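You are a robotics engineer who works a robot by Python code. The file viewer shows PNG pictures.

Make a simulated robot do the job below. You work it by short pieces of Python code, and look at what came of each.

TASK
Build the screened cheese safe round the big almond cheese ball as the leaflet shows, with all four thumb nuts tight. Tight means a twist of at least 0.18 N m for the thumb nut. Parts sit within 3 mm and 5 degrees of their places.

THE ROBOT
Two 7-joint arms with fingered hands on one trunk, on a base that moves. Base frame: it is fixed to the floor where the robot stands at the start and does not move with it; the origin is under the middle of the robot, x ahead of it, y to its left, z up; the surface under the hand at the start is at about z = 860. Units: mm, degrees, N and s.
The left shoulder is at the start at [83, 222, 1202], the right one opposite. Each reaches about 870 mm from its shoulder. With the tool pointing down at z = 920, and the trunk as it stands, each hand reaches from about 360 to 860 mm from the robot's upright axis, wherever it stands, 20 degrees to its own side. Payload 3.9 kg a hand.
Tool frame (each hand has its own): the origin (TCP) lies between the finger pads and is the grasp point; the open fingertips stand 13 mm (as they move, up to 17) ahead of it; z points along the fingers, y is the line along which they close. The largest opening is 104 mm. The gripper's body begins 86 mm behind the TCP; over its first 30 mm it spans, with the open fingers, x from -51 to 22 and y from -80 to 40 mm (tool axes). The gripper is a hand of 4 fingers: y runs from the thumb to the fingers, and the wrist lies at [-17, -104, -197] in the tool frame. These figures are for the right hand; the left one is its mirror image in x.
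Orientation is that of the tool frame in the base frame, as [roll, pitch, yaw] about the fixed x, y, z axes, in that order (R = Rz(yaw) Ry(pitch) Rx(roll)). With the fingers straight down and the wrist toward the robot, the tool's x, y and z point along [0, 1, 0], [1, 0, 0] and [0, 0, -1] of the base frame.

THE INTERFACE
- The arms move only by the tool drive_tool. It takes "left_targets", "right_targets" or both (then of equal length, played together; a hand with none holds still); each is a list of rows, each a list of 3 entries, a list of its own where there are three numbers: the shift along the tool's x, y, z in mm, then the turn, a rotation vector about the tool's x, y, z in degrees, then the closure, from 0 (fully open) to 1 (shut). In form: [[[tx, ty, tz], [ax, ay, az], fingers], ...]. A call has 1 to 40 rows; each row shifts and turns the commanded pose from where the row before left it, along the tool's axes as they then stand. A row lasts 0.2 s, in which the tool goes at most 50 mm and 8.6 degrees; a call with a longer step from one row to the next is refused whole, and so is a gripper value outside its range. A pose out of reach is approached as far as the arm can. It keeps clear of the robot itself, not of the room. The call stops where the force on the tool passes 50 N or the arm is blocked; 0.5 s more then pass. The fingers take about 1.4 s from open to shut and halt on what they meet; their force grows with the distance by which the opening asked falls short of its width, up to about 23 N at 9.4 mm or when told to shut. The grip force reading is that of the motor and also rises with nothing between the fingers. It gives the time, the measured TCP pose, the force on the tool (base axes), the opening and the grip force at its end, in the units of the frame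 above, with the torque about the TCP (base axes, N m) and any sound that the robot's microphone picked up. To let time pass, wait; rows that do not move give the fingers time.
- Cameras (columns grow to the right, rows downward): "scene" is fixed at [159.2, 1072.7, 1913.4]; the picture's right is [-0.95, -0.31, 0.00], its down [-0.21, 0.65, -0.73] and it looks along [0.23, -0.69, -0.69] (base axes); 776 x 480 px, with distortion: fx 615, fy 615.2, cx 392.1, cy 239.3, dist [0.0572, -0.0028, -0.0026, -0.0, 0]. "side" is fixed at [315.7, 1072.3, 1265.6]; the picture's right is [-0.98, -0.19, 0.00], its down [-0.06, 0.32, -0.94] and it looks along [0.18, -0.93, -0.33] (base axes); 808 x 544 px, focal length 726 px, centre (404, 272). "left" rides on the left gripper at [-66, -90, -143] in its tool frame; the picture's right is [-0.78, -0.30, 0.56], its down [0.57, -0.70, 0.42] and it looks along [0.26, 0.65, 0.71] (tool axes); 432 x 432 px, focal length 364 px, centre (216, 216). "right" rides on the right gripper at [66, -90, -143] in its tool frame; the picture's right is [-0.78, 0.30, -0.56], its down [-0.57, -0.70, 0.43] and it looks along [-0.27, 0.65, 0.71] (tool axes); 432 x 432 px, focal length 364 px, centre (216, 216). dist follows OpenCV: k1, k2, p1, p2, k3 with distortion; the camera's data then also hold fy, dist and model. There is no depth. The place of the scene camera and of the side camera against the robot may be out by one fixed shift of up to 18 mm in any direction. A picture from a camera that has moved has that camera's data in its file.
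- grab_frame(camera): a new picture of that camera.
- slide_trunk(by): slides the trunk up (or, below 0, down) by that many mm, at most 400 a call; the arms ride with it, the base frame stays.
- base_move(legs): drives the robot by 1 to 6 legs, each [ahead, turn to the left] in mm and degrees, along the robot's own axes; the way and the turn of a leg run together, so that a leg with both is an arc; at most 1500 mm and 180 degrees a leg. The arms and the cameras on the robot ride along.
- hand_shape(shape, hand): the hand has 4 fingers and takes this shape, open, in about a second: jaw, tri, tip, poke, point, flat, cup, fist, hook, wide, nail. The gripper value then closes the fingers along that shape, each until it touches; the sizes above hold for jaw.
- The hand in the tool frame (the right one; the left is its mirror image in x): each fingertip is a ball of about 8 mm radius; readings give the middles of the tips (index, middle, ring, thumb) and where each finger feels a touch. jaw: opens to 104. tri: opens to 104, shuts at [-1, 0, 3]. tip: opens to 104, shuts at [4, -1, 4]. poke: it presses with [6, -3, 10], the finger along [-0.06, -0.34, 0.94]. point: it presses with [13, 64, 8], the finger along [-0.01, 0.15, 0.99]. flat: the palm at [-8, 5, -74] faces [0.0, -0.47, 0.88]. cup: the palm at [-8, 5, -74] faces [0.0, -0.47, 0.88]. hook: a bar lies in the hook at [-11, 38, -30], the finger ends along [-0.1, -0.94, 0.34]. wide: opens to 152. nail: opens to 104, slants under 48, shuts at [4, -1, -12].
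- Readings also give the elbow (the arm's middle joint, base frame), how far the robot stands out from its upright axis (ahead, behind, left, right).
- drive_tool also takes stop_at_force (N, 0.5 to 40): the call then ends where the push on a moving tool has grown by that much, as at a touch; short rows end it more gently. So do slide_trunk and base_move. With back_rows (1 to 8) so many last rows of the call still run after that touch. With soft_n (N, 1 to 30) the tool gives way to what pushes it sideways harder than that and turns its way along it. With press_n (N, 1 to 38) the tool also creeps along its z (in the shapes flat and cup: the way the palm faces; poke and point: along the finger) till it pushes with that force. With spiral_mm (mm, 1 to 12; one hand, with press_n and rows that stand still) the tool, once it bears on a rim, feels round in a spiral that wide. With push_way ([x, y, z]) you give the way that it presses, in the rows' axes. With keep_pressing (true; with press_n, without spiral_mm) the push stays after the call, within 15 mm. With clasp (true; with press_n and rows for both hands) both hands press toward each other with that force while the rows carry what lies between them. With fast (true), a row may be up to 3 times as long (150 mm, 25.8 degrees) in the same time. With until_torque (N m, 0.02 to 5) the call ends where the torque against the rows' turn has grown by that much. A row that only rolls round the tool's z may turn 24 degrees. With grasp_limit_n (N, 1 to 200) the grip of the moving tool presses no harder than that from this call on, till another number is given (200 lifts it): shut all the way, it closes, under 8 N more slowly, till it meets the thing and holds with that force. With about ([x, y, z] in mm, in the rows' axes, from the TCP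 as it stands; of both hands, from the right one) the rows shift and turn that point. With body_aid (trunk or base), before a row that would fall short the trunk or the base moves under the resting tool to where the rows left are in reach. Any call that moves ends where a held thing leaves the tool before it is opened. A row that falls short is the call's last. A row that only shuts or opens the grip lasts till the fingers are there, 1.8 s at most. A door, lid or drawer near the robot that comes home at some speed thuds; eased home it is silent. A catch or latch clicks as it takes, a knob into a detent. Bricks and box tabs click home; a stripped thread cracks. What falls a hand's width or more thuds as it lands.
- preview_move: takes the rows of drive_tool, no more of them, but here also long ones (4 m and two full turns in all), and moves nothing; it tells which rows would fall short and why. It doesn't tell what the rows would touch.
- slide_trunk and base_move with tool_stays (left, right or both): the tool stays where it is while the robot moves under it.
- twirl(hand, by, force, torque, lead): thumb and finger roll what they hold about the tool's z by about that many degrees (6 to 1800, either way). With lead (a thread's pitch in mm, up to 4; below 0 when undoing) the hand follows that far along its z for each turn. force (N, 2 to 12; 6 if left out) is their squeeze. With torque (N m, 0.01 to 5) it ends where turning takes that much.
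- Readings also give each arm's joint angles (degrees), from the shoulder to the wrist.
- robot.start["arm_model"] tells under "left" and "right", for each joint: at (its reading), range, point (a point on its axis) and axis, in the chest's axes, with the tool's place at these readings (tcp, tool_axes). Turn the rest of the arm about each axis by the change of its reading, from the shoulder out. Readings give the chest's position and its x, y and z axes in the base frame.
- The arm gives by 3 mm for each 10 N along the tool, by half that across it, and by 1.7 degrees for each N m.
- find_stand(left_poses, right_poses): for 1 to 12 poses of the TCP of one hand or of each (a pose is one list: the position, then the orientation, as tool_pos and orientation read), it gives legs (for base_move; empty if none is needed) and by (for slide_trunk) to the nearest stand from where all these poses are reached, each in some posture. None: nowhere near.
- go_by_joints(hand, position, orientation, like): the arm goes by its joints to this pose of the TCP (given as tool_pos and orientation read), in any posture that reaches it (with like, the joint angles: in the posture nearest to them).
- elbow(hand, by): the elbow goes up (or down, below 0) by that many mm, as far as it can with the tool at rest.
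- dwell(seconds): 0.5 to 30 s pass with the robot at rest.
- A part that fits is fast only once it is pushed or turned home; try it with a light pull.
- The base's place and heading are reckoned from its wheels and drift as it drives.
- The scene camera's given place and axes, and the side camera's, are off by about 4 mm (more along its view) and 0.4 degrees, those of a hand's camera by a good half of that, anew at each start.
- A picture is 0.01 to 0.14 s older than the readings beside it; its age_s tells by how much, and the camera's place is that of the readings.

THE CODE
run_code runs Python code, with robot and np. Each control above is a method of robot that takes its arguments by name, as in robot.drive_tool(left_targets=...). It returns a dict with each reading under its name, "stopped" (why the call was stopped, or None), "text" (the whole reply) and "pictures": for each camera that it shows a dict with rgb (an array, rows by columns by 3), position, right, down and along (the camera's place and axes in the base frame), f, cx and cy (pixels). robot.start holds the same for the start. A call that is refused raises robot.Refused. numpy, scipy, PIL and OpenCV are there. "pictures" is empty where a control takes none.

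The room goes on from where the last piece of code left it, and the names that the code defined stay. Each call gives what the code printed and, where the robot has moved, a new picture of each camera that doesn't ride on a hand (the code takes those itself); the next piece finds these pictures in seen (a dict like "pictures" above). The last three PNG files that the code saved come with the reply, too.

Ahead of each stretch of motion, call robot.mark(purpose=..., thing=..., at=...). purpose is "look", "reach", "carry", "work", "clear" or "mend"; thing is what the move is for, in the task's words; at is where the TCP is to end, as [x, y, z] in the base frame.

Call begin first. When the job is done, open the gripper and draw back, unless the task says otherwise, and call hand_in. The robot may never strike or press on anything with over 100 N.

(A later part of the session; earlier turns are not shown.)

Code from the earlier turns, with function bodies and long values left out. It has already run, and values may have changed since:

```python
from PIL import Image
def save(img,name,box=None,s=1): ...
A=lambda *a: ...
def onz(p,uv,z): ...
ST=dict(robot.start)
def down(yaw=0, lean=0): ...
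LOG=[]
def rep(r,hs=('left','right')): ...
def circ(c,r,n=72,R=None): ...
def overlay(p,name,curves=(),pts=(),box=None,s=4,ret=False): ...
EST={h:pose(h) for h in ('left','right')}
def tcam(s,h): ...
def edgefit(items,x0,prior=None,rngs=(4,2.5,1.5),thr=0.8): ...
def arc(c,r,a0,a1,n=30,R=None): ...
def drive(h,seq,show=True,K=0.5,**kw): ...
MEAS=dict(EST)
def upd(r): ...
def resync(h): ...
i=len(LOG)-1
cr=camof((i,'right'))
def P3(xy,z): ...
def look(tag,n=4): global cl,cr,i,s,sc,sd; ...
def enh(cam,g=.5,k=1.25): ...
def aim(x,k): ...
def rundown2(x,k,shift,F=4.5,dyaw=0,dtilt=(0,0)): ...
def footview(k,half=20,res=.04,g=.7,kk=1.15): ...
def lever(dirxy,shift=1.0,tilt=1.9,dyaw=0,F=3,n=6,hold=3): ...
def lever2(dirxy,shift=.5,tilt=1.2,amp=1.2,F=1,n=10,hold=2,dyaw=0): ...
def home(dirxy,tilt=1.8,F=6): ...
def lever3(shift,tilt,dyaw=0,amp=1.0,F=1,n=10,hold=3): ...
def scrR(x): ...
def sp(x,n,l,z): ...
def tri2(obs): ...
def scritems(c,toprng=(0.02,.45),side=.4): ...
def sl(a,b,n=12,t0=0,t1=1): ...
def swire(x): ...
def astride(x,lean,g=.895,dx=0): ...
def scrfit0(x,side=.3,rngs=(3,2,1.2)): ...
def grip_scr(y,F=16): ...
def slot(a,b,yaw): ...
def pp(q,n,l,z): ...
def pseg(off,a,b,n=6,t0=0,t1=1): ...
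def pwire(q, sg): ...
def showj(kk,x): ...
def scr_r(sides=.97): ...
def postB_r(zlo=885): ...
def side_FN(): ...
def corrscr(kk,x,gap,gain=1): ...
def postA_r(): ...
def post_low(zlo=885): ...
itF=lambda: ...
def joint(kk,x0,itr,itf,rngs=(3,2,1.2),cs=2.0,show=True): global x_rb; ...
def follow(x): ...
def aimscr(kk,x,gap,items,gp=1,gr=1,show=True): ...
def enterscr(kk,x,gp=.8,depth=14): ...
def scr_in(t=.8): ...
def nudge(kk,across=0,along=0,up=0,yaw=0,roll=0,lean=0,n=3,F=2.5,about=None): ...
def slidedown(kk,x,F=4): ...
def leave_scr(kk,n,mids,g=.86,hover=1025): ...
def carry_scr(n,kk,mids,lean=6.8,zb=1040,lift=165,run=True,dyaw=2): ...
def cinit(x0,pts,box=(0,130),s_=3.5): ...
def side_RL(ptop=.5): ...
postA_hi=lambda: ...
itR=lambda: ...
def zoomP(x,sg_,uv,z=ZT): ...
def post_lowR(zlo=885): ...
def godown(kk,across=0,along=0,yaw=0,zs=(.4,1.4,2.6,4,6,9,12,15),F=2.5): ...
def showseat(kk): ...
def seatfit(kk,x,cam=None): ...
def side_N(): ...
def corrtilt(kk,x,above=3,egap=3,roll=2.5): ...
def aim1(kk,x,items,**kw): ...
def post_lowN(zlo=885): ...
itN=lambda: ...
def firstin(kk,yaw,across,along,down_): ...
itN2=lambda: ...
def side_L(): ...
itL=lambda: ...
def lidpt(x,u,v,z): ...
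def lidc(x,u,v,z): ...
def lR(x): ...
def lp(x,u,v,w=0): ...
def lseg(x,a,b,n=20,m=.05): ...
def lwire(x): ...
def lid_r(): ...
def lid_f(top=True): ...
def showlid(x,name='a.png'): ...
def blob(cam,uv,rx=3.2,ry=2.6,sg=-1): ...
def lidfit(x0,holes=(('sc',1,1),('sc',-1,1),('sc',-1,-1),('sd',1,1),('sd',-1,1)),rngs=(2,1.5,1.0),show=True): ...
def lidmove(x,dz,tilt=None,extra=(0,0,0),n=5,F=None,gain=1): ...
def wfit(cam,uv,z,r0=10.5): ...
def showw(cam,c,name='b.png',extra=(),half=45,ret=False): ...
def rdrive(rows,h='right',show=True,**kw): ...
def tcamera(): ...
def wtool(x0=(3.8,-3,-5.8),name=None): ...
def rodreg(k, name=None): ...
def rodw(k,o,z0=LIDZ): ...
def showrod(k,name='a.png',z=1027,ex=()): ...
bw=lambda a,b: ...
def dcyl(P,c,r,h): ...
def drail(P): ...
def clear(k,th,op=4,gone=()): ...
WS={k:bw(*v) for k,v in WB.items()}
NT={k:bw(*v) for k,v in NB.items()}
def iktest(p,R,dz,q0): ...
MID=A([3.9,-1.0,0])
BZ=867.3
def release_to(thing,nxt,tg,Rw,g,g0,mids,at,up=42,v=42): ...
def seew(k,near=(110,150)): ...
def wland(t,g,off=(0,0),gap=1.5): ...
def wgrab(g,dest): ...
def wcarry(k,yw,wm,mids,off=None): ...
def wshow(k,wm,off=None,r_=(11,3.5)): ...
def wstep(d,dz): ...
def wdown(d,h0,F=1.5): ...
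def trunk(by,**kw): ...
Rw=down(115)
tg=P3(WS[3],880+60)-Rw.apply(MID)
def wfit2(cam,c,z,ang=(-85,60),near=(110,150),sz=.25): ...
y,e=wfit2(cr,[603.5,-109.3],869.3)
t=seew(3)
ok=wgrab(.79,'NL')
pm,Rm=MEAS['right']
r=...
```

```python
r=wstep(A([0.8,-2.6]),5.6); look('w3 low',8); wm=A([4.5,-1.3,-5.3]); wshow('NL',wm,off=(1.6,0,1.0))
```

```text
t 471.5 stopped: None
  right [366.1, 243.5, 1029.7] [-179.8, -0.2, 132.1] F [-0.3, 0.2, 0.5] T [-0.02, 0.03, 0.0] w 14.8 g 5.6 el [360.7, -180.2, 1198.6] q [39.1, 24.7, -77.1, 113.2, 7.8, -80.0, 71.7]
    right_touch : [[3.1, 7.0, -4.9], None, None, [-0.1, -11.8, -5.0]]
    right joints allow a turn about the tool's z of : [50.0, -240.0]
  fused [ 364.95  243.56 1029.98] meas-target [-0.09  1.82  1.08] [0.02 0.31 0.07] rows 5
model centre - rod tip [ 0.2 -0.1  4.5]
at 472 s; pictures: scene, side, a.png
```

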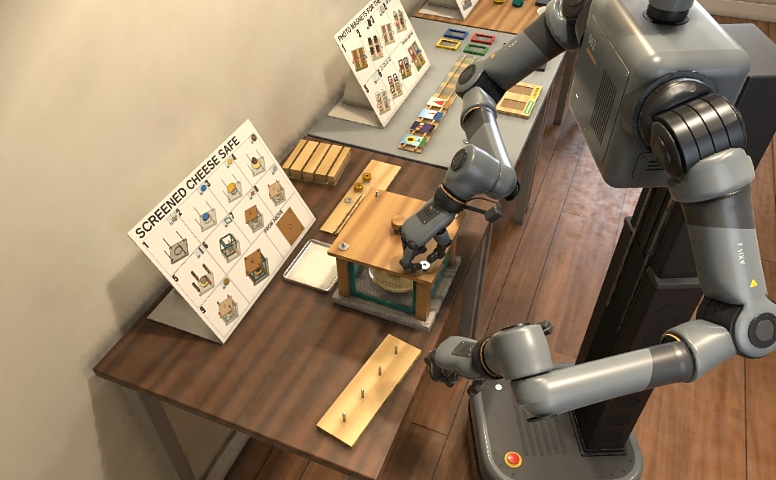

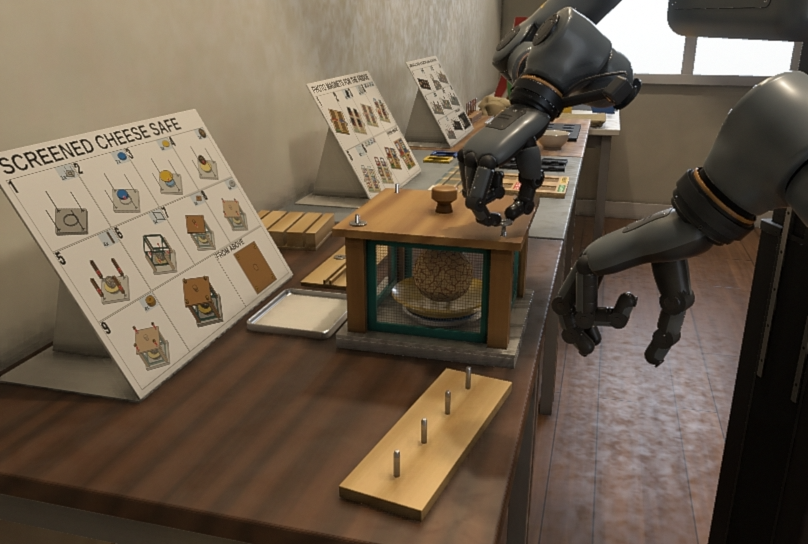

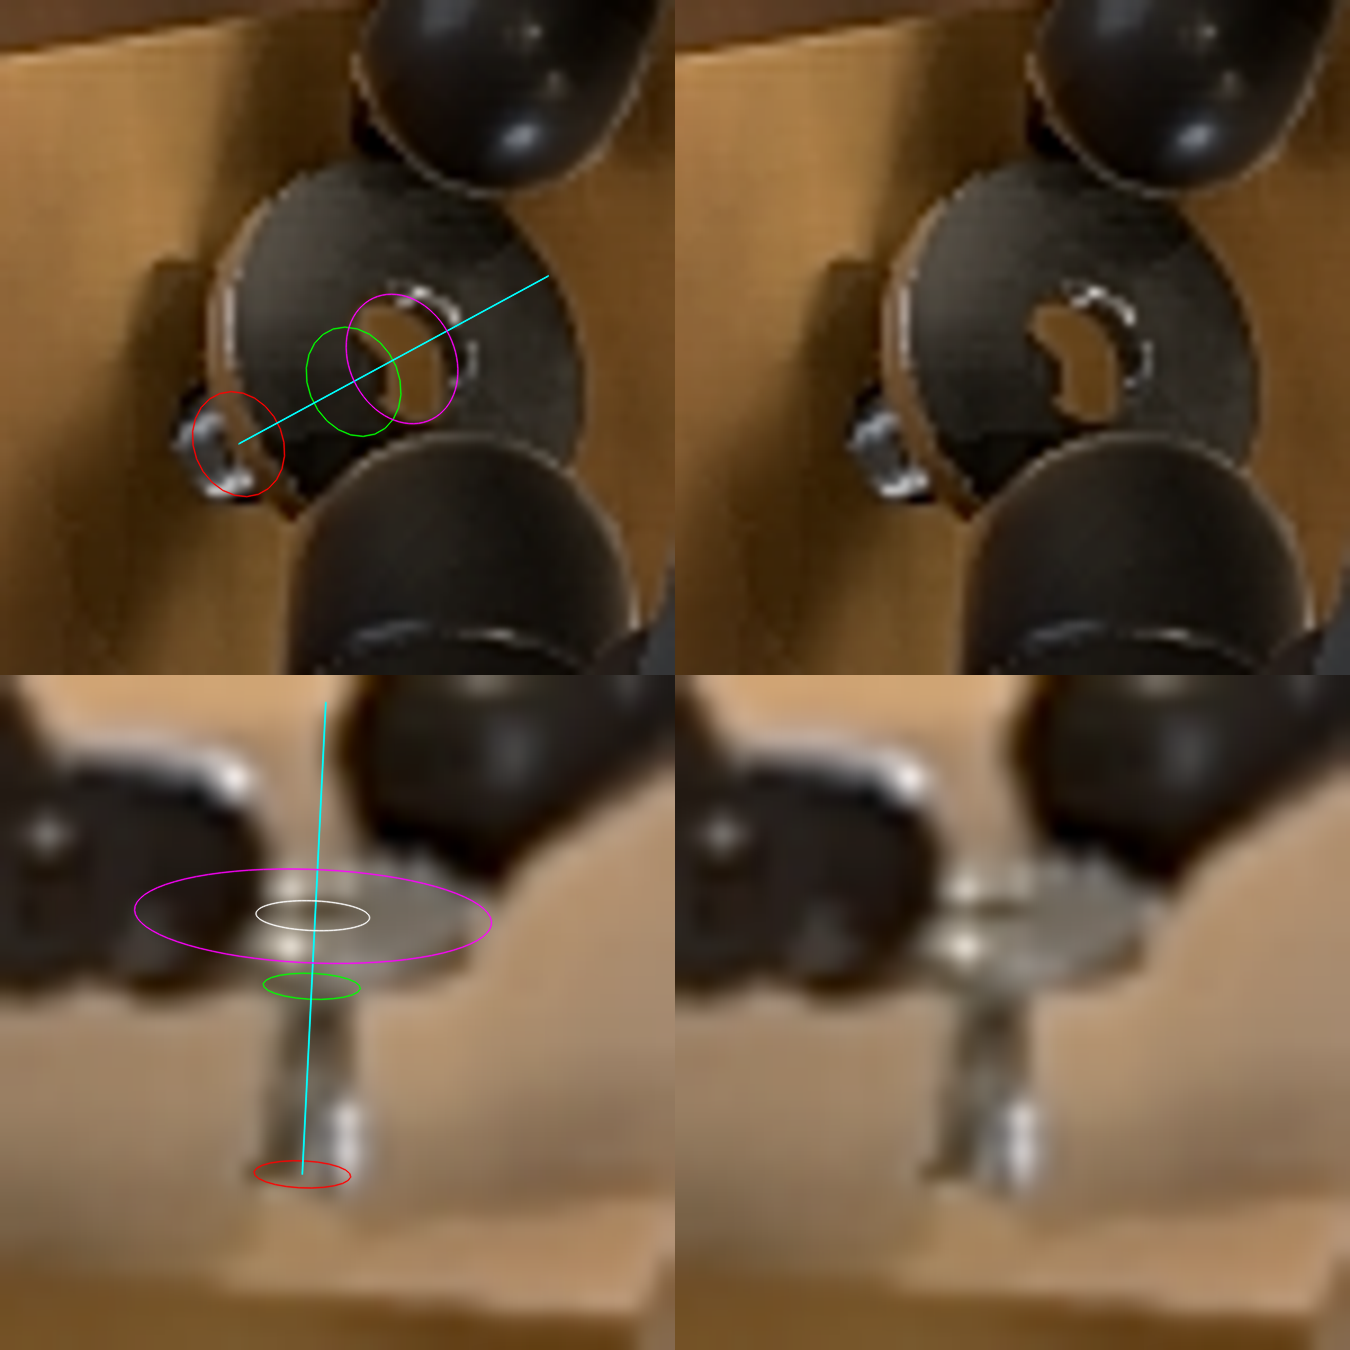

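```python
r=wdown(A([-0.4,0.3]),3.6); look('w3 down',6); showrod('NL')
```

```text
t 473.5 stopped: stopped in row 7 (right hand): the force on the tool changed by as much as was asked; the commanded pose now lies on the row's line, as far along as the tool got
  right [365.8, 245.0, 1026.4] [-179.8, -0.2, 132.1] F [-0.9, -1.2, -0.7] T [-0.03, -0.03, 0.04] w 15.1 g 5.5 el [354.9, -178.1, 1194.8] q [38.9, 24.5, -77.3, 112.5, 7.5, -79.4, 71.7]
    right_touch : [[4.4, 8.0, -4.5], None, None, [-1.8, -12.0, -5.0]]
    right joints allow a turn about the tool's z of : [60.0, -240.0]
    stopped in row 7 (right hand) : the force on the tool changed by as much as was asked; the commanded pose now lies on the row's line, as far along as the tool got
  fused [ 365.23  245.3  1025.88] meas-target [ 0.58  3.26 15.58] [0.05 0.34 0.05] rows 13
below tip 0.5042774416457632
at 474 s; pictures: scene, side, a.png
```

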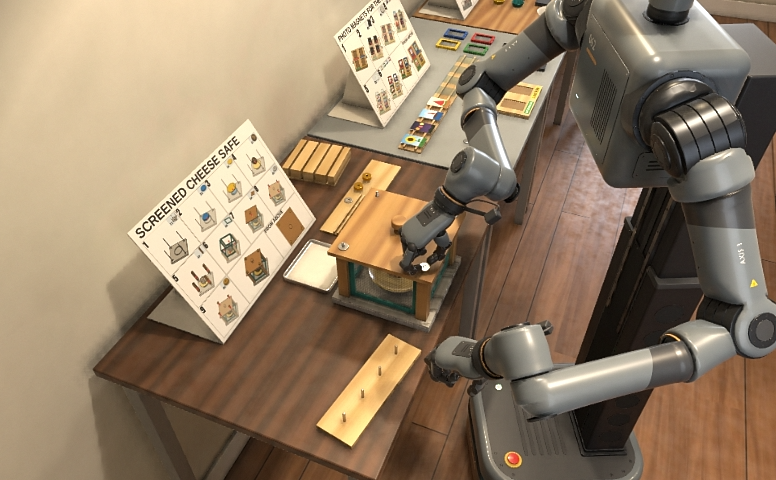

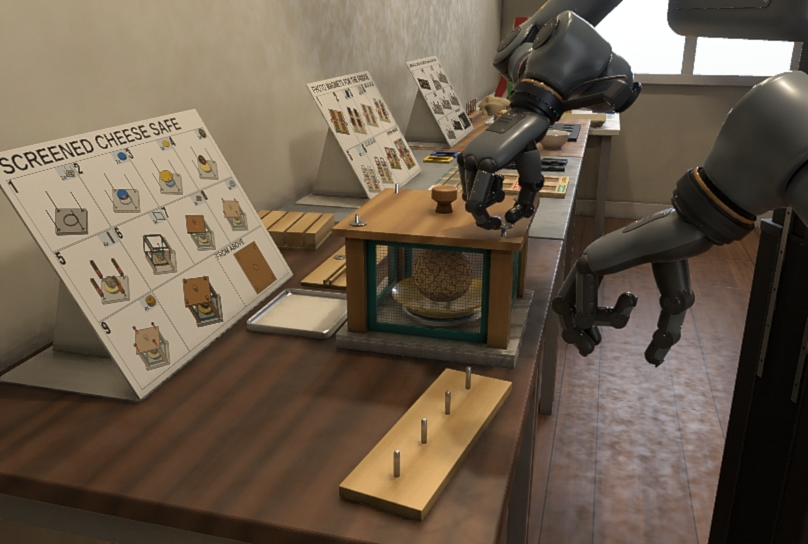

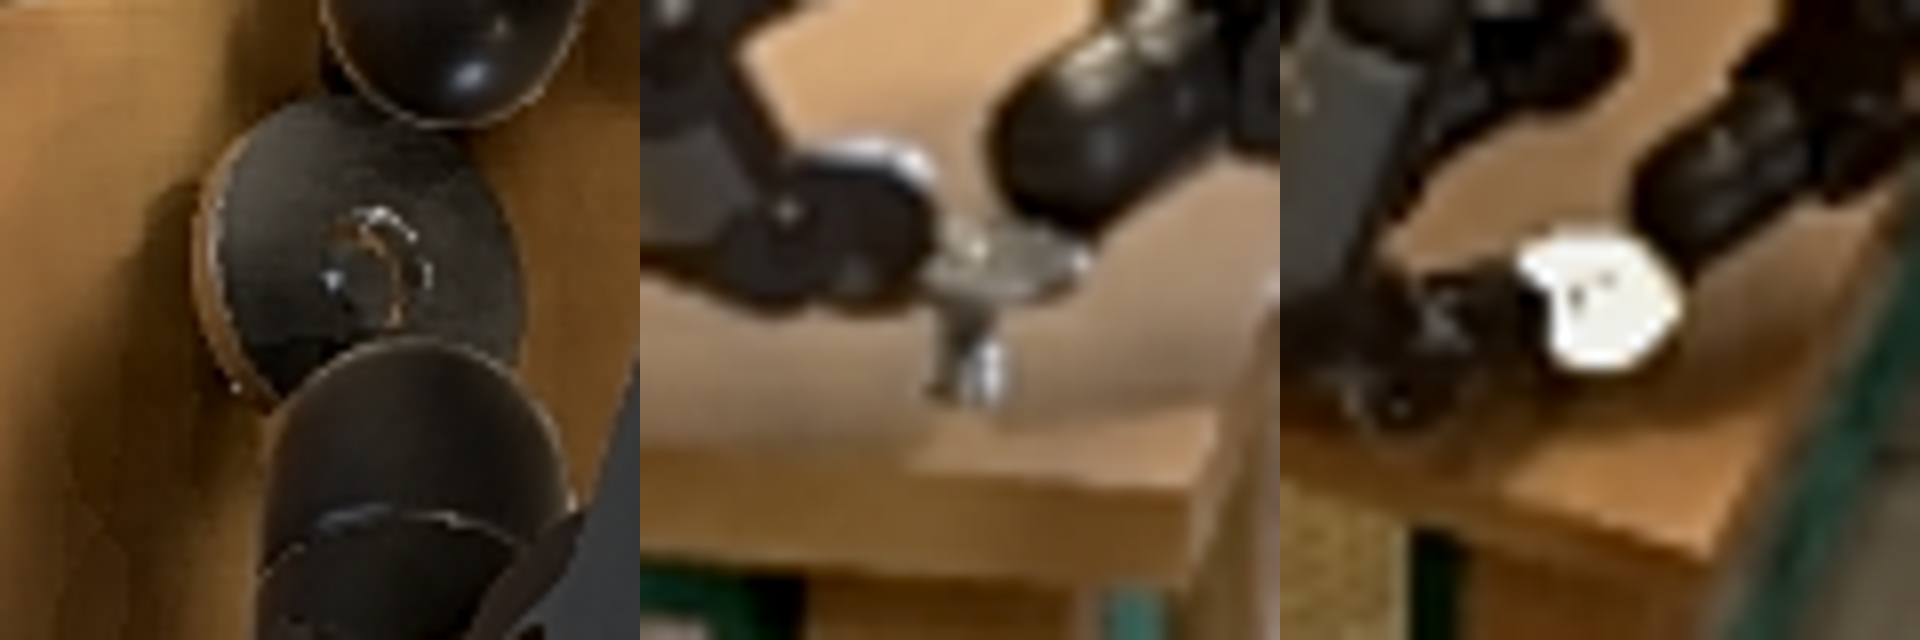

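```python
look('w3 touch',12); wshow('NL',wm,off=(1.6,0,1.0))
```

```text
model centre - rod tip [0.4 1.6 0.4]
at 474 s; pictures: a.png
```

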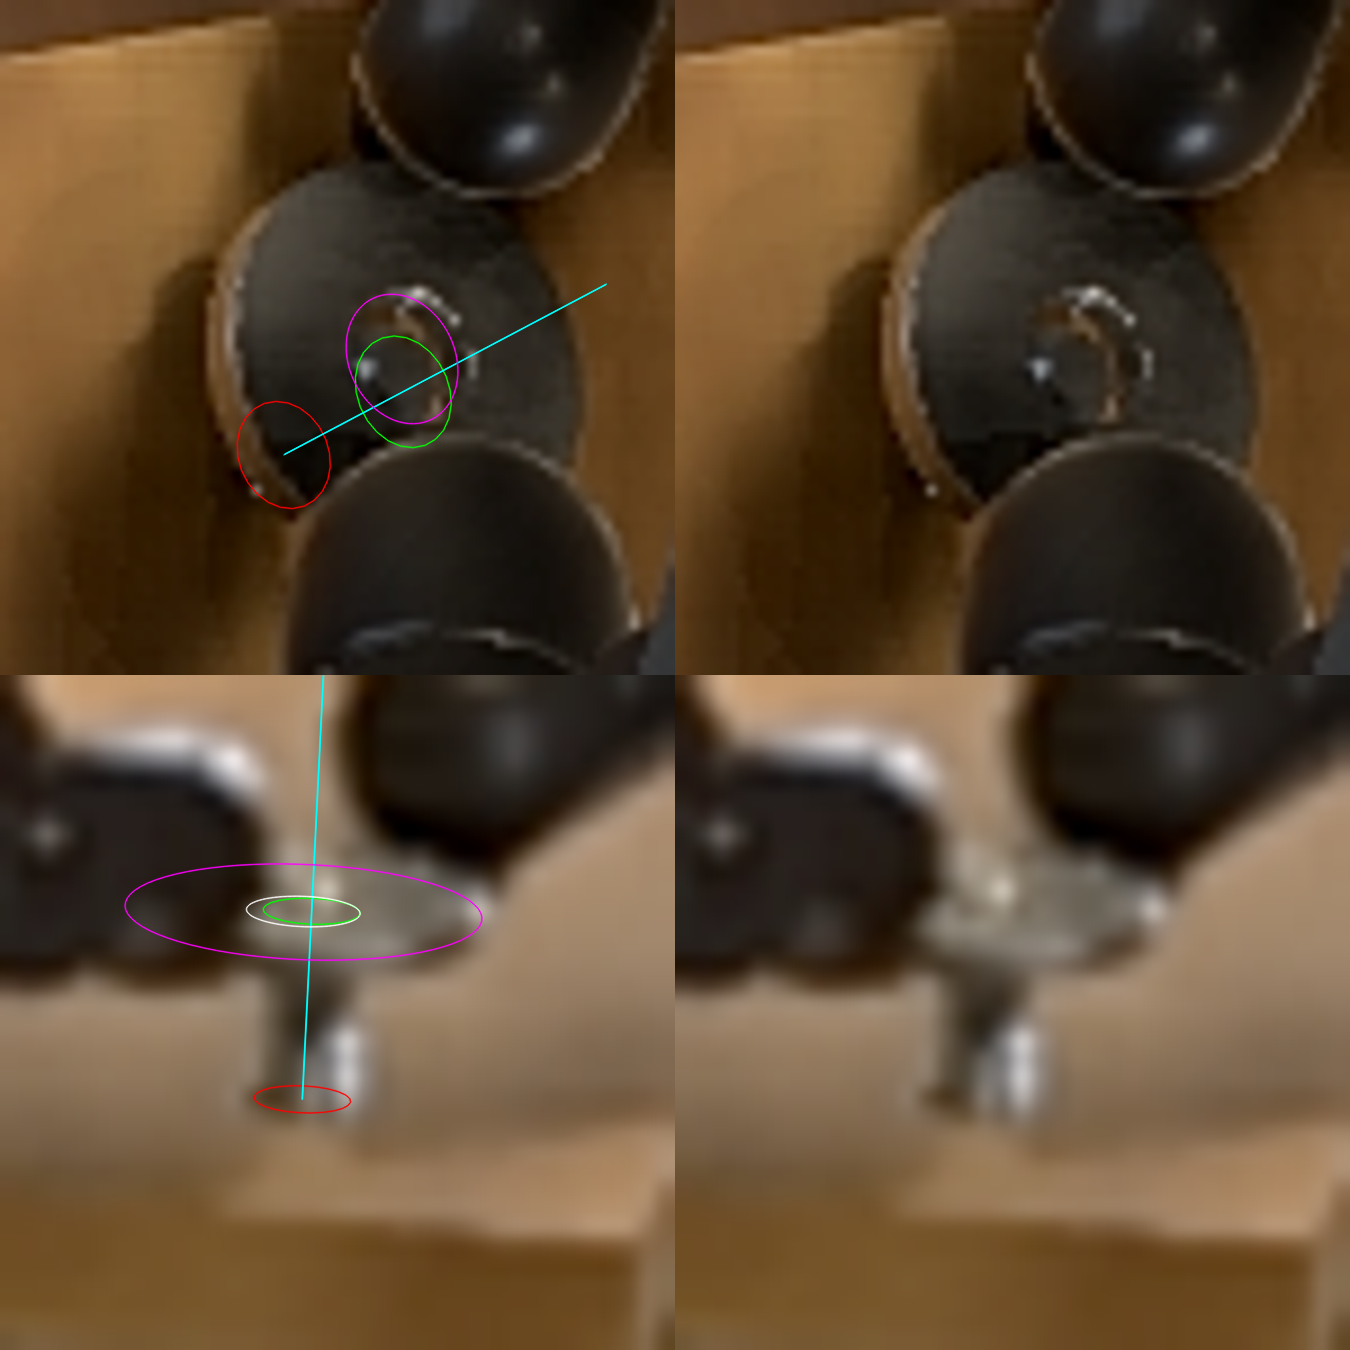

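```python
p0,R0=EST['right']; z0=MEAS['right'][0][2]; d=A([-0.1,-0.8,0])
r=drive('right',[(p0+d-A([0,0,z]),R0,1) for z in (0,.5,1.5,3,5,7.2,9,10.4,11.6,12.8,14)],K=0,stop_at_force=2.5); print(z0-MEAS['right'][0][2]); look('w3 down2',6); showrod('NL')
```

```text
t 476.0 stopped: stopped in row 10 (right hand): the force on the tool changed by as much as was asked; the commanded pose now lies on the row's line, as far along as the tool got
  right [365.1, 244.4, 1016.2] [-179.8, -0.2, 132.1] F [-0.2, 0.2, 0.2] T [-0.02, -0.04, -0.02] w 14.4 g 5.3 el [352.2, -183.4, 1192.9] q [38.2, 24.3, -78.0, 111.2, 6.5, -78.1, 72.0]
    right_touch : [[4.4, 8.3, -5.2], None, None, [-1.8, -12.2, -5.7]]
    right joints allow a turn about the tool's z of : [60.0, -240.0]
    stopped in row 10 (right hand) : the force on the tool changed by as much as was asked; the commanded pose now lies on the row's line, as far along as the tool got
  fused [ 363.55  245.15 1015.6 ] meas-target [-1.58  0.65  3.72] [-0.02 -0.01  0.03] rows 11
10.282329993098188
at 476 s; pictures: scene, side, a.png
```

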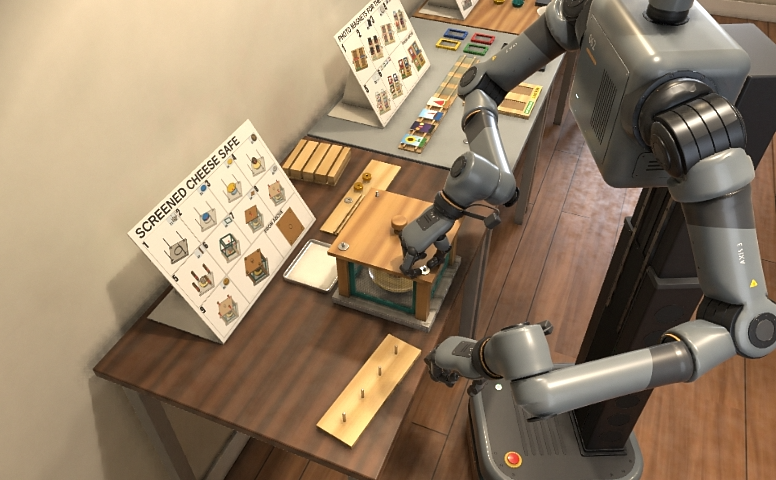

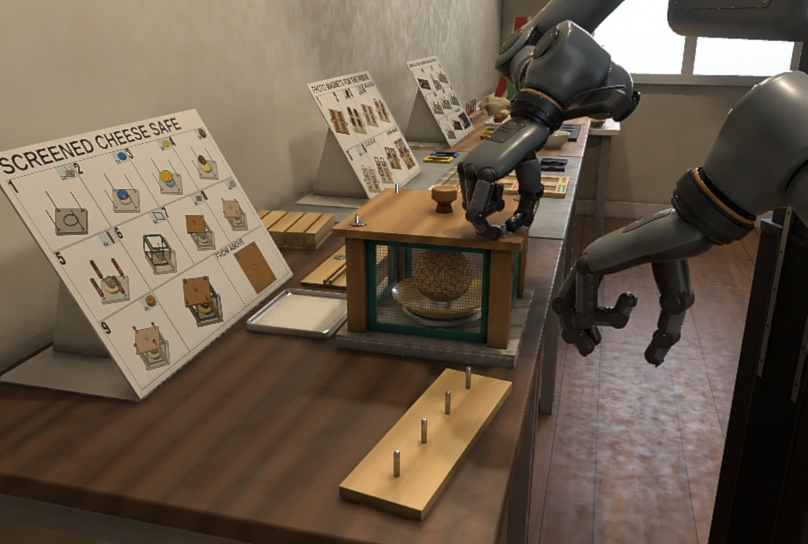

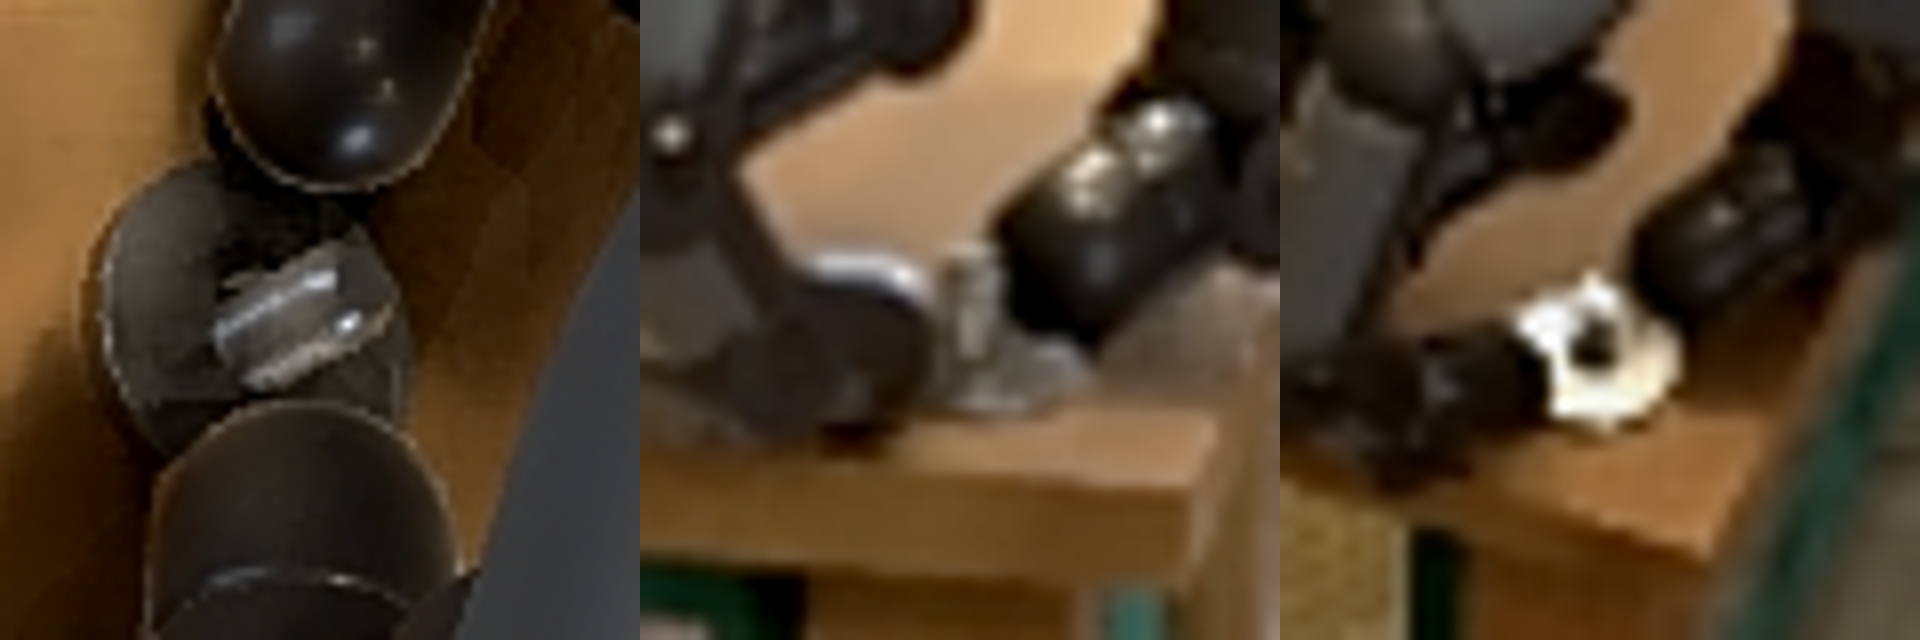

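```python
Rw=down(96); tg=P3(WS[4],881)-Rw.apply(MID)+A([-2,1.5,0])
r=release_to('washer','washer',tg,Rw,.805,.78,[((470,150,1080),58),((620,-25,1065),85)],P3(WS[4],863),up=55)
if r and not r['stopped']: t=seew(4); save(cr['rgb'],'a.png',None,2.4)
```

```text
check ({'upper': (225, 'lidR'), 'fore': (136, 'rodNR'), 'hand': (73, 'rodNL'), 'cam': (142, 'lidN')}, np.float64(0.2), array([ 43.,  43., -54.,  48., 111., -58., -86.])) every row is in reach
t 481.7 stopped: None
  right [660.6, -74.7, 882.6] [179.8, 0.0, -174.2] F [1.5, 0.0, 0.0] T [0.02, 0.0, 0.0] w 21.5 g 0.1 el [396.2, -259.0, 1253.4] q [41.9, 43.7, -52.4, 49.6, 109.3, -58.1, -85.5]
    right joints allow a turn about the tool's z of : [30.0, -10.0]
  fused [659.46 -73.77 882.4 ] meas-target [ 1.08 -0.98  1.4 ] [ 0.16  0.05 -0.16] rows 20
washer [655.2 -75.1 869.3] 0.39 in tool [ 4.4 -1.  13.1]
at 482 s; pictures: scene, side, b.png, a.png
```

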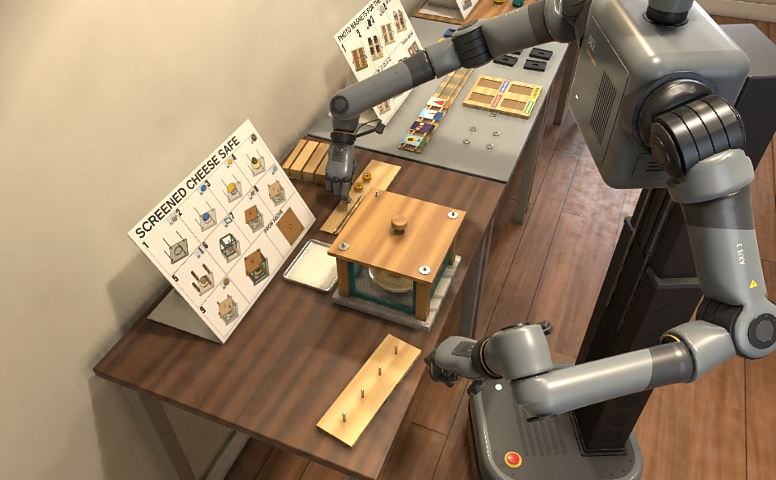

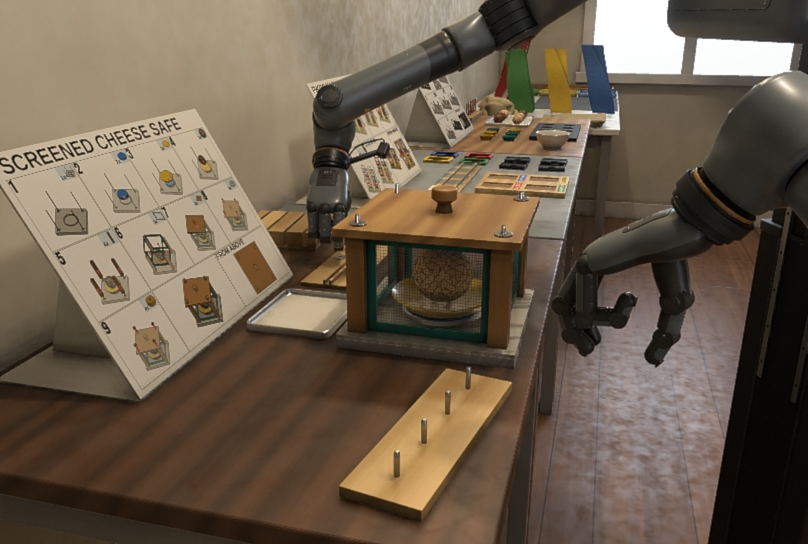

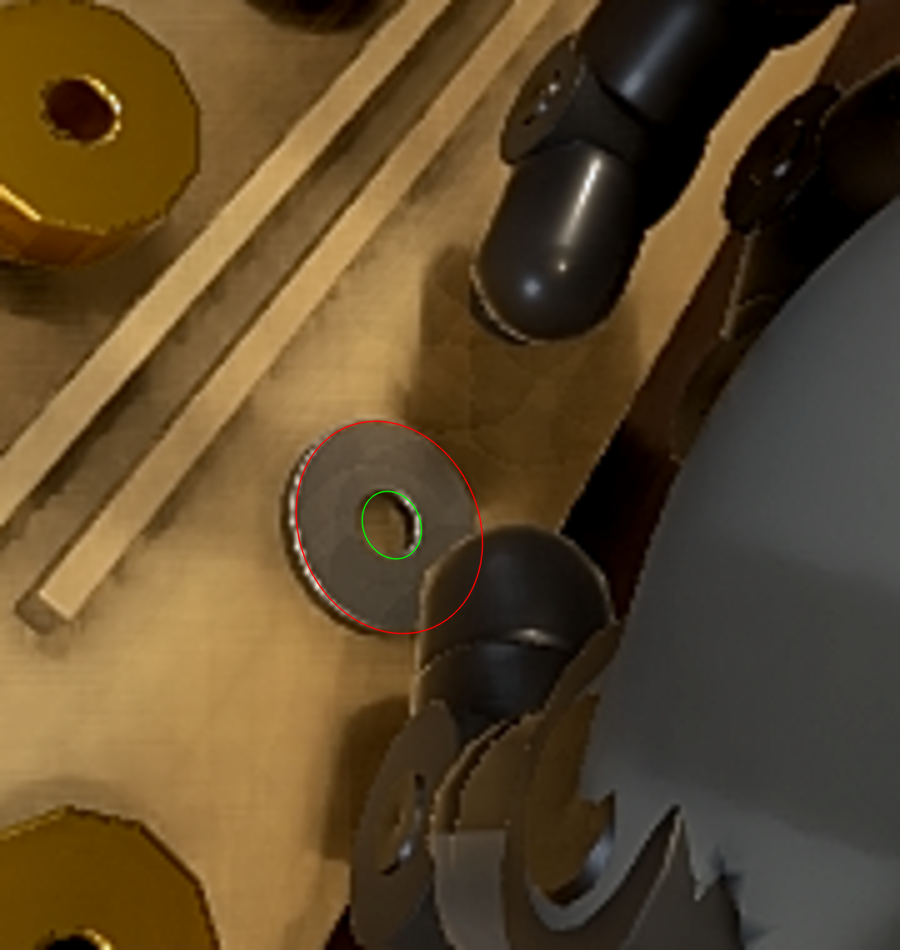

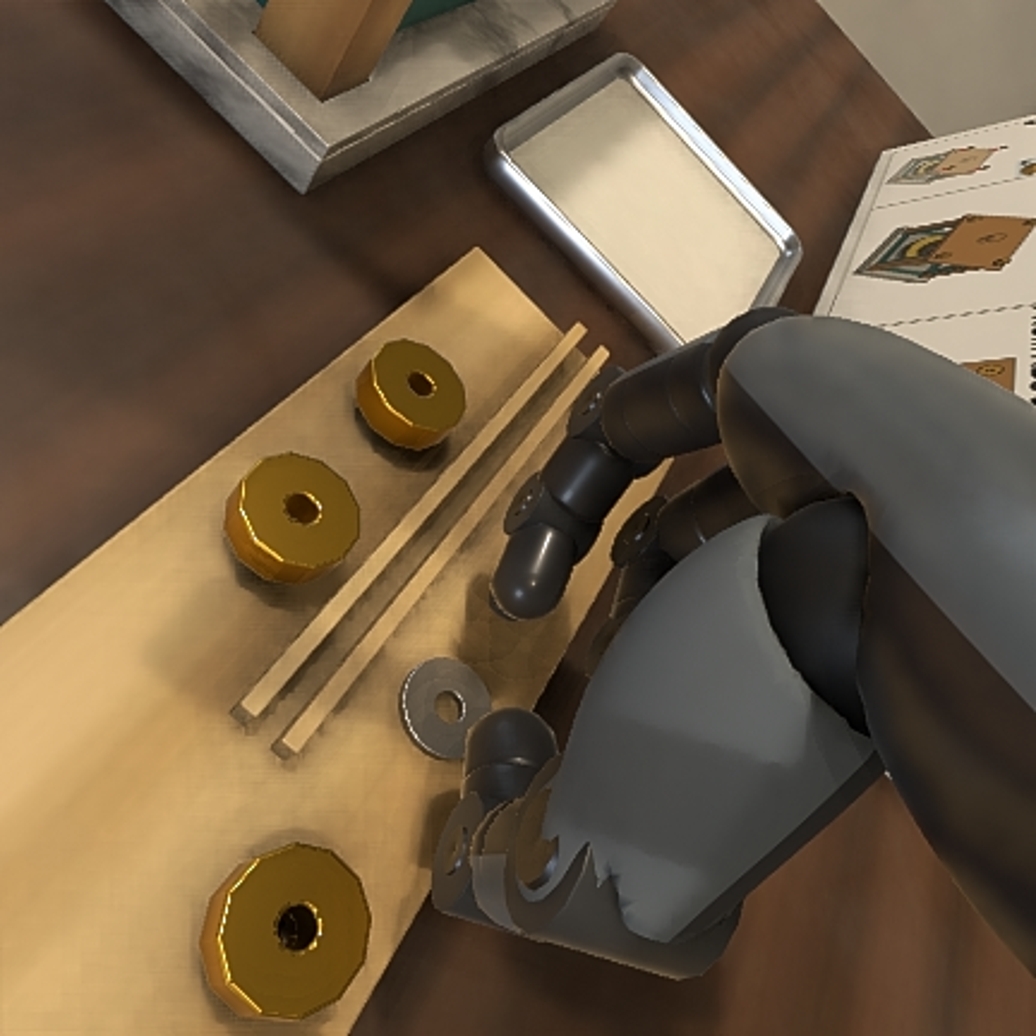

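```python
ct=tcam(LOG[i],'right'); pm,Rm=MEAS['right']; zb=pm[2]-BZ
def tl(uv,z): return onz(ct,A(uv)/2.4,z)
print('thumb cap',tl((455,850),-18),tl((455,850),-16),' index cap',tl((525,503),-13),tl((525,503),-15))
print('cap ends',tl((470,797),-18),tl((437,905),-18),tl((541,475),-13),tl((508,533),-13))
print('nut2',tl((297,927),zb-10),'nut3',tl((302,508),zb-10),'nut4',tl((422,385),zb-10),'rail',tl((296,750),zb-6),tl((608,352),zb-6))
def nfit(cam,uv,z):
    c=onz(cam,A(uv),z); vb=np.degrees(np.arctan2(*(c-cam['position'])[1::-1]))
    its=[(cam,lambda x:arc(P3(x[:2],z),x[2],vb-80,vb+80,30)),(cam,lambda x:arc(P3(x[:2],z),x[3],vb+100,vb+260,12)),(cam,lambda x:arc(P3(x[:2],z-x[4]),x[2],vb+120,vb+240,20))]
    return edgefit(its,[c[0],c[1],12,3.2,10],rngs=(3,1.5,1))
ims=[]
for k,uv in {2:(297,927),3:(302,508),4:(422,385)}.items():
    x,e=nfit(cr,A(uv)/2.4,BZ+10); print(k,x.round(2).tolist(),round(e,2),NT[k]); u=A(uv)/2.4
    ims.append(overlay(enh(cr,.8,1.1),'',[circ(P3(x[:2],BZ+10),x[2]),circ(P3(x[:2],BZ+10),x[3]),circ(P3(x[:2],BZ+10-x[4]),x[2])],box=(round(u[0])-44,round(u[1])-42,round(u[0])+38,round(u[1])+42),s=8,ret=True))
Image.fromarray(np.hstack(ims)).save('c.png')
```

```text
thumb cap [  7.3 -39.5 -18. ] [  6.3 -38.7 -16. ]  index cap [ 16.9  35.3 -13. ] [ 17.7  33.3 -15. ]
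cap ends [  7.9 -30.7 -18. ] [  7.  -48.2 -18. ] [ 15.9  45.1 -13. ] [ 17.8  25.4 -13. ]
nut2 [ 18.4 -54.3   5.1] nut3 [54.2 14.1  5.1] nut4 [46.3 63.6  5.1] rail [ 31.2 -27.7   9.1] [  2.3 129.2   9.1]
2 [646.94, -129.79, 12.88, 3.33, 8.63] 0.16 [ 649.1 -128.7]
3 [604.39, -65.15, 12.69, 3.42, 9.31] 0.16 [607.  -65.3]
4 [606.69, -15.03, 12.74, 3.29, 9.53] 0.09 [608.5 -18.8]
at 482 s; pictures: c.png
```

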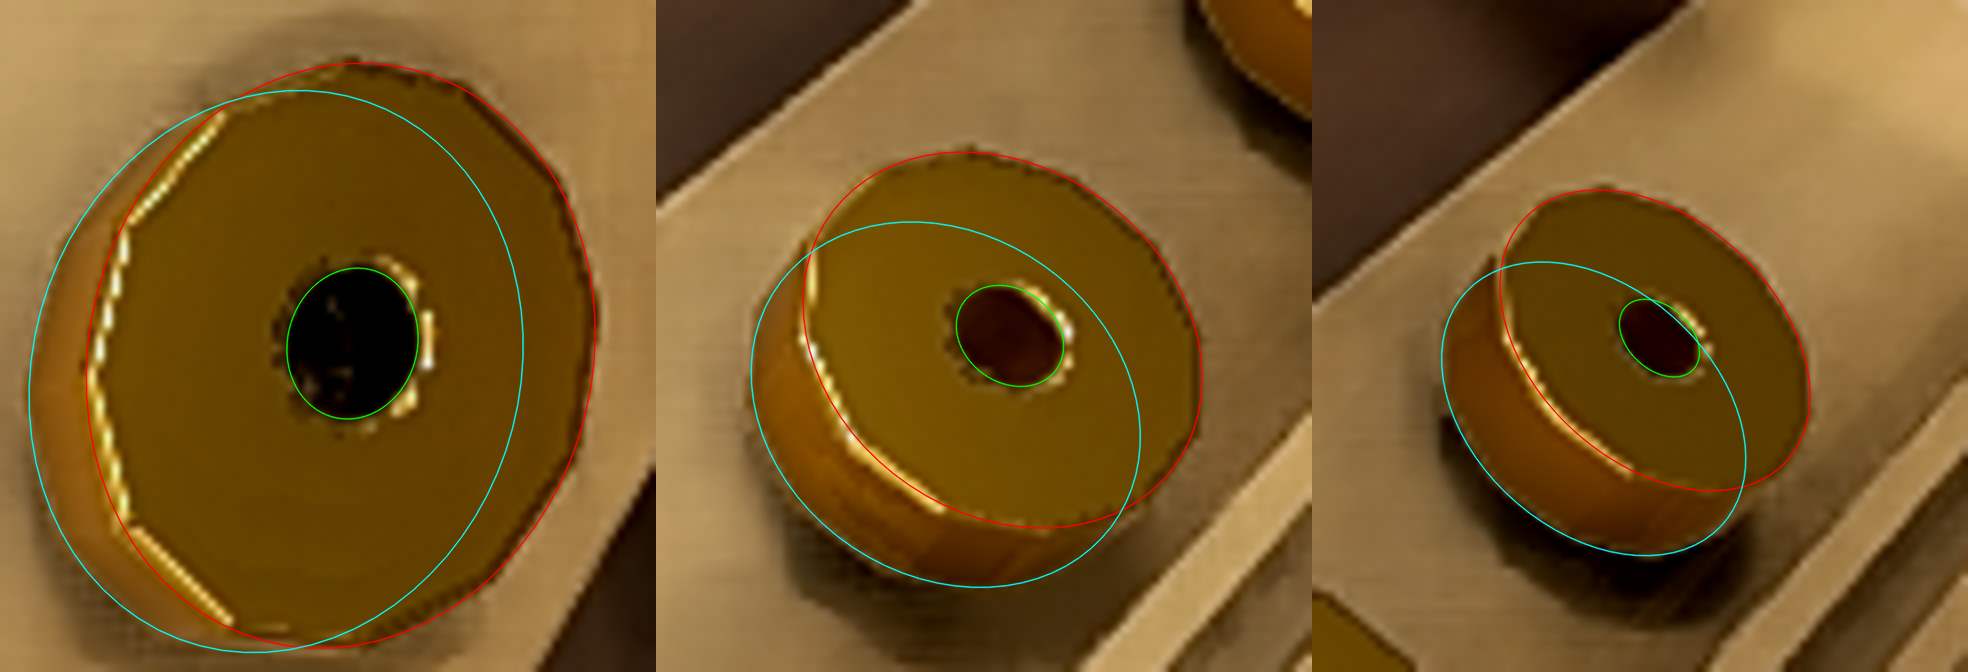

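```python
NT[2]=A([646.9,-129.8]); NT[3]=A([604.4,-65.2]); NT[4]=A([606.7,-15.3])
p0,R0=EST['right']; d=R0.apply([-0.1,1.2,0]); H=13.1+7-2.2
r=drive('right',[(p0+d-A([0,0,H*z]),R0,.805) for z in (.12,.33,.55,.72,.86,.96,1,1)],K=0,stop_at_force=2.5)
t=seew(4); save(cr['rgb'],'a.png',(60,130,330,432),3.6)
```

```text
t 483.4 stopped: None
  right [660.4, -73.2, 863.2] [179.8, 0.0, -174.2] F [0.1, -0.7, -0.2] T [0.02, -0.02, 0.01] w 21.5 g 0.2 el [393.1, -233.2, 1247.7] q [43.0, 38.7, -51.2, 40.8, 109.1, -59.1, -90.4]
    right joints allow a turn about the tool's z of : [30.0, 0.0]
  fused [659.73 -73.91 863.28] meas-target [ 1.37 -2.33  0.18] [ 0.18  0.07 -0.16] rows 8
washer [655.4 -74.9 869.3] 0.5 in tool [ 4.4 -0.6 -6. ]
at 483 s; pictures: scene, side, b.png, a.png
```

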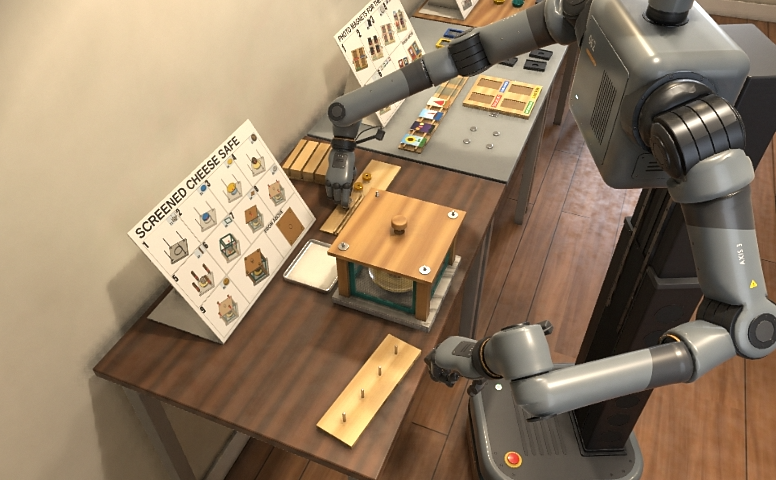

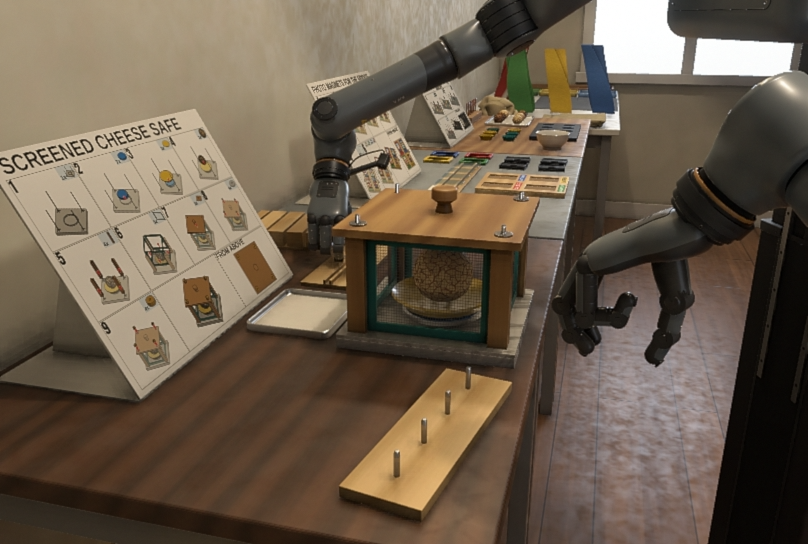

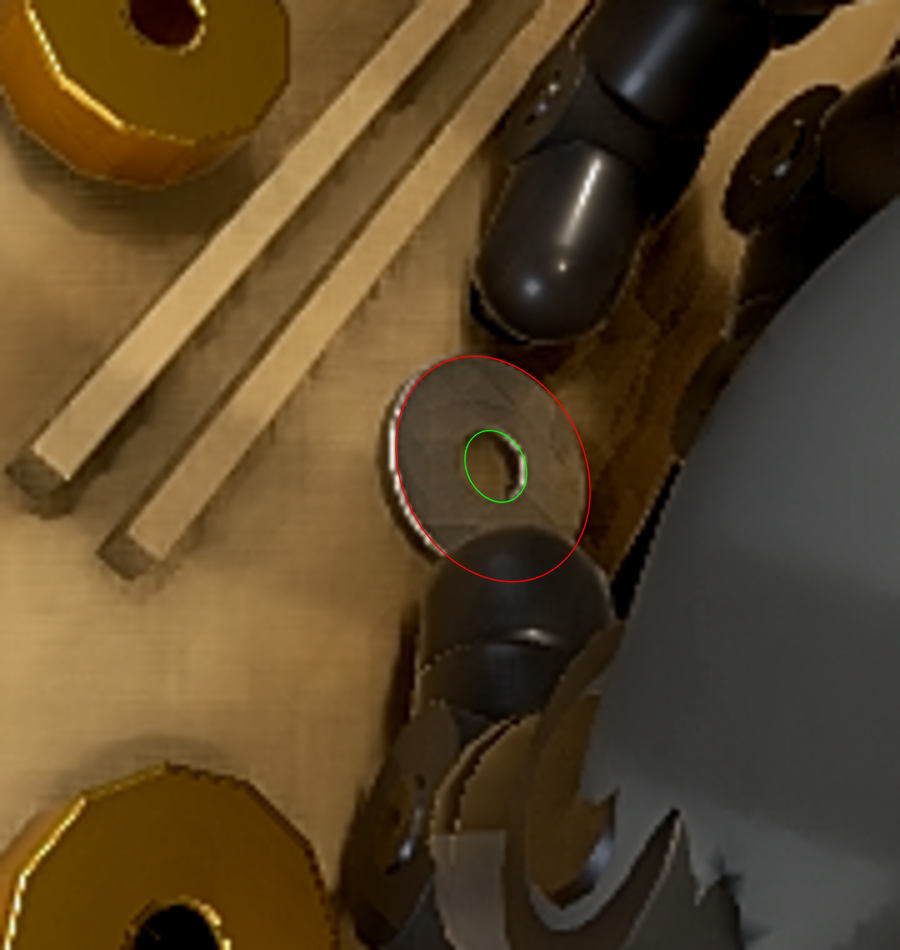

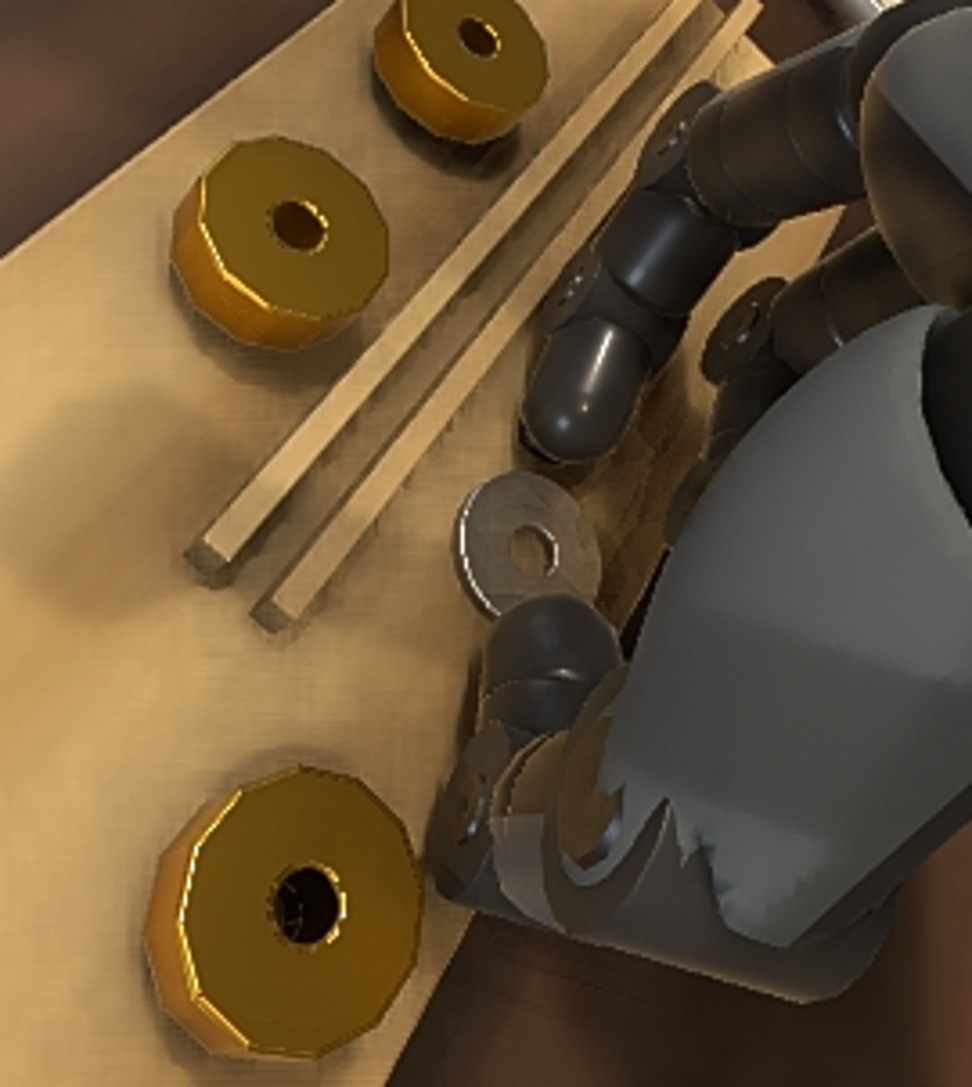

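```python
ok=wgrab(.805,'FR'); look('lift w4',6); pm,Rm=MEAS['right']; showw(cr,pm+Rm.apply([4.3,-1.4,-6.2]),name='b.png',half=45); print(ok)
if ok:
    wm=A([4.6,-1.4,-5.3]); r=wcarry('FR',36,wm,[((645,-60,1040),72)],off=(2.0,0.5,1.0)); wshow('FR',wm,off=(2.0,0.5,1.0))
```

```text
pressed [-0.1, -0.9, 2.7] [None, None, None, [6.6, -13.6, -4.5]] [660.1 -73.8 863.1]
shut 16.3 5.4 [[5.2, 9.6, -5.8], None, None, [2.0, -10.9, -6.4]]
t 486.4 stopped: None
  right [660.1, -73.3, 890.8] [180.0, 0.2, -174.2] F [0.4, -0.4, -0.1] T [-0.01, -0.02, 0.01] w 14.1 g 5.5 el [395.1, -263.7, 1259.9] q [41.3, 45.0, -51.6, 52.4, 108.1, -58.2, -83.6]
    right_touch : [[3.9, 8.7, -5.0], None, None, [-0.7, -11.5, -4.8]]
    right joints allow a turn about the tool's z of : [30.0, -10.0]
  fused [659.2 -74.  890.8] tips [7.8, 13.6, -11.7] [1.3, -16.9, -12.9]
True
check ({'upper': (329, 'other_upper'), 'fore': (174, 'lidR'), 'hand': (83, 'rodFR'), 'cam': (127, 'knob')}, np.float64(0.2), array([ 29.,  62., -60., 123.,  22., -58.,  60.])) every row is in reach
t 489.5 stopped: None
  right [531.9, 51.0, 1033.2] [179.9, 0.0, 126.5] F [0.7, -0.8, -0.2] T [-0.02, 0.02, 0.02] w 14.0 g 4.7 el [347.7, -353.6, 1271.5] q [28.2, 61.3, -59.1, 122.3, 22.0, -57.6, 59.8]
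    right_touch : [[3.9, 9.1, -5.3], None, None, [0.0, -11.0, -5.4]]
    right joints allow a turn about the tool's z of : [110.0, -220.0]
  fused [ 531.53   51.03 1033.07] meas-target [ 0.37  0.93 -1.43] [ 0.13 -0.05  0.39] rows 15
model centre - rod tip [0.3 0.9 7.6]
at 489 s; pictures: scene, side, b.png, a.png
```

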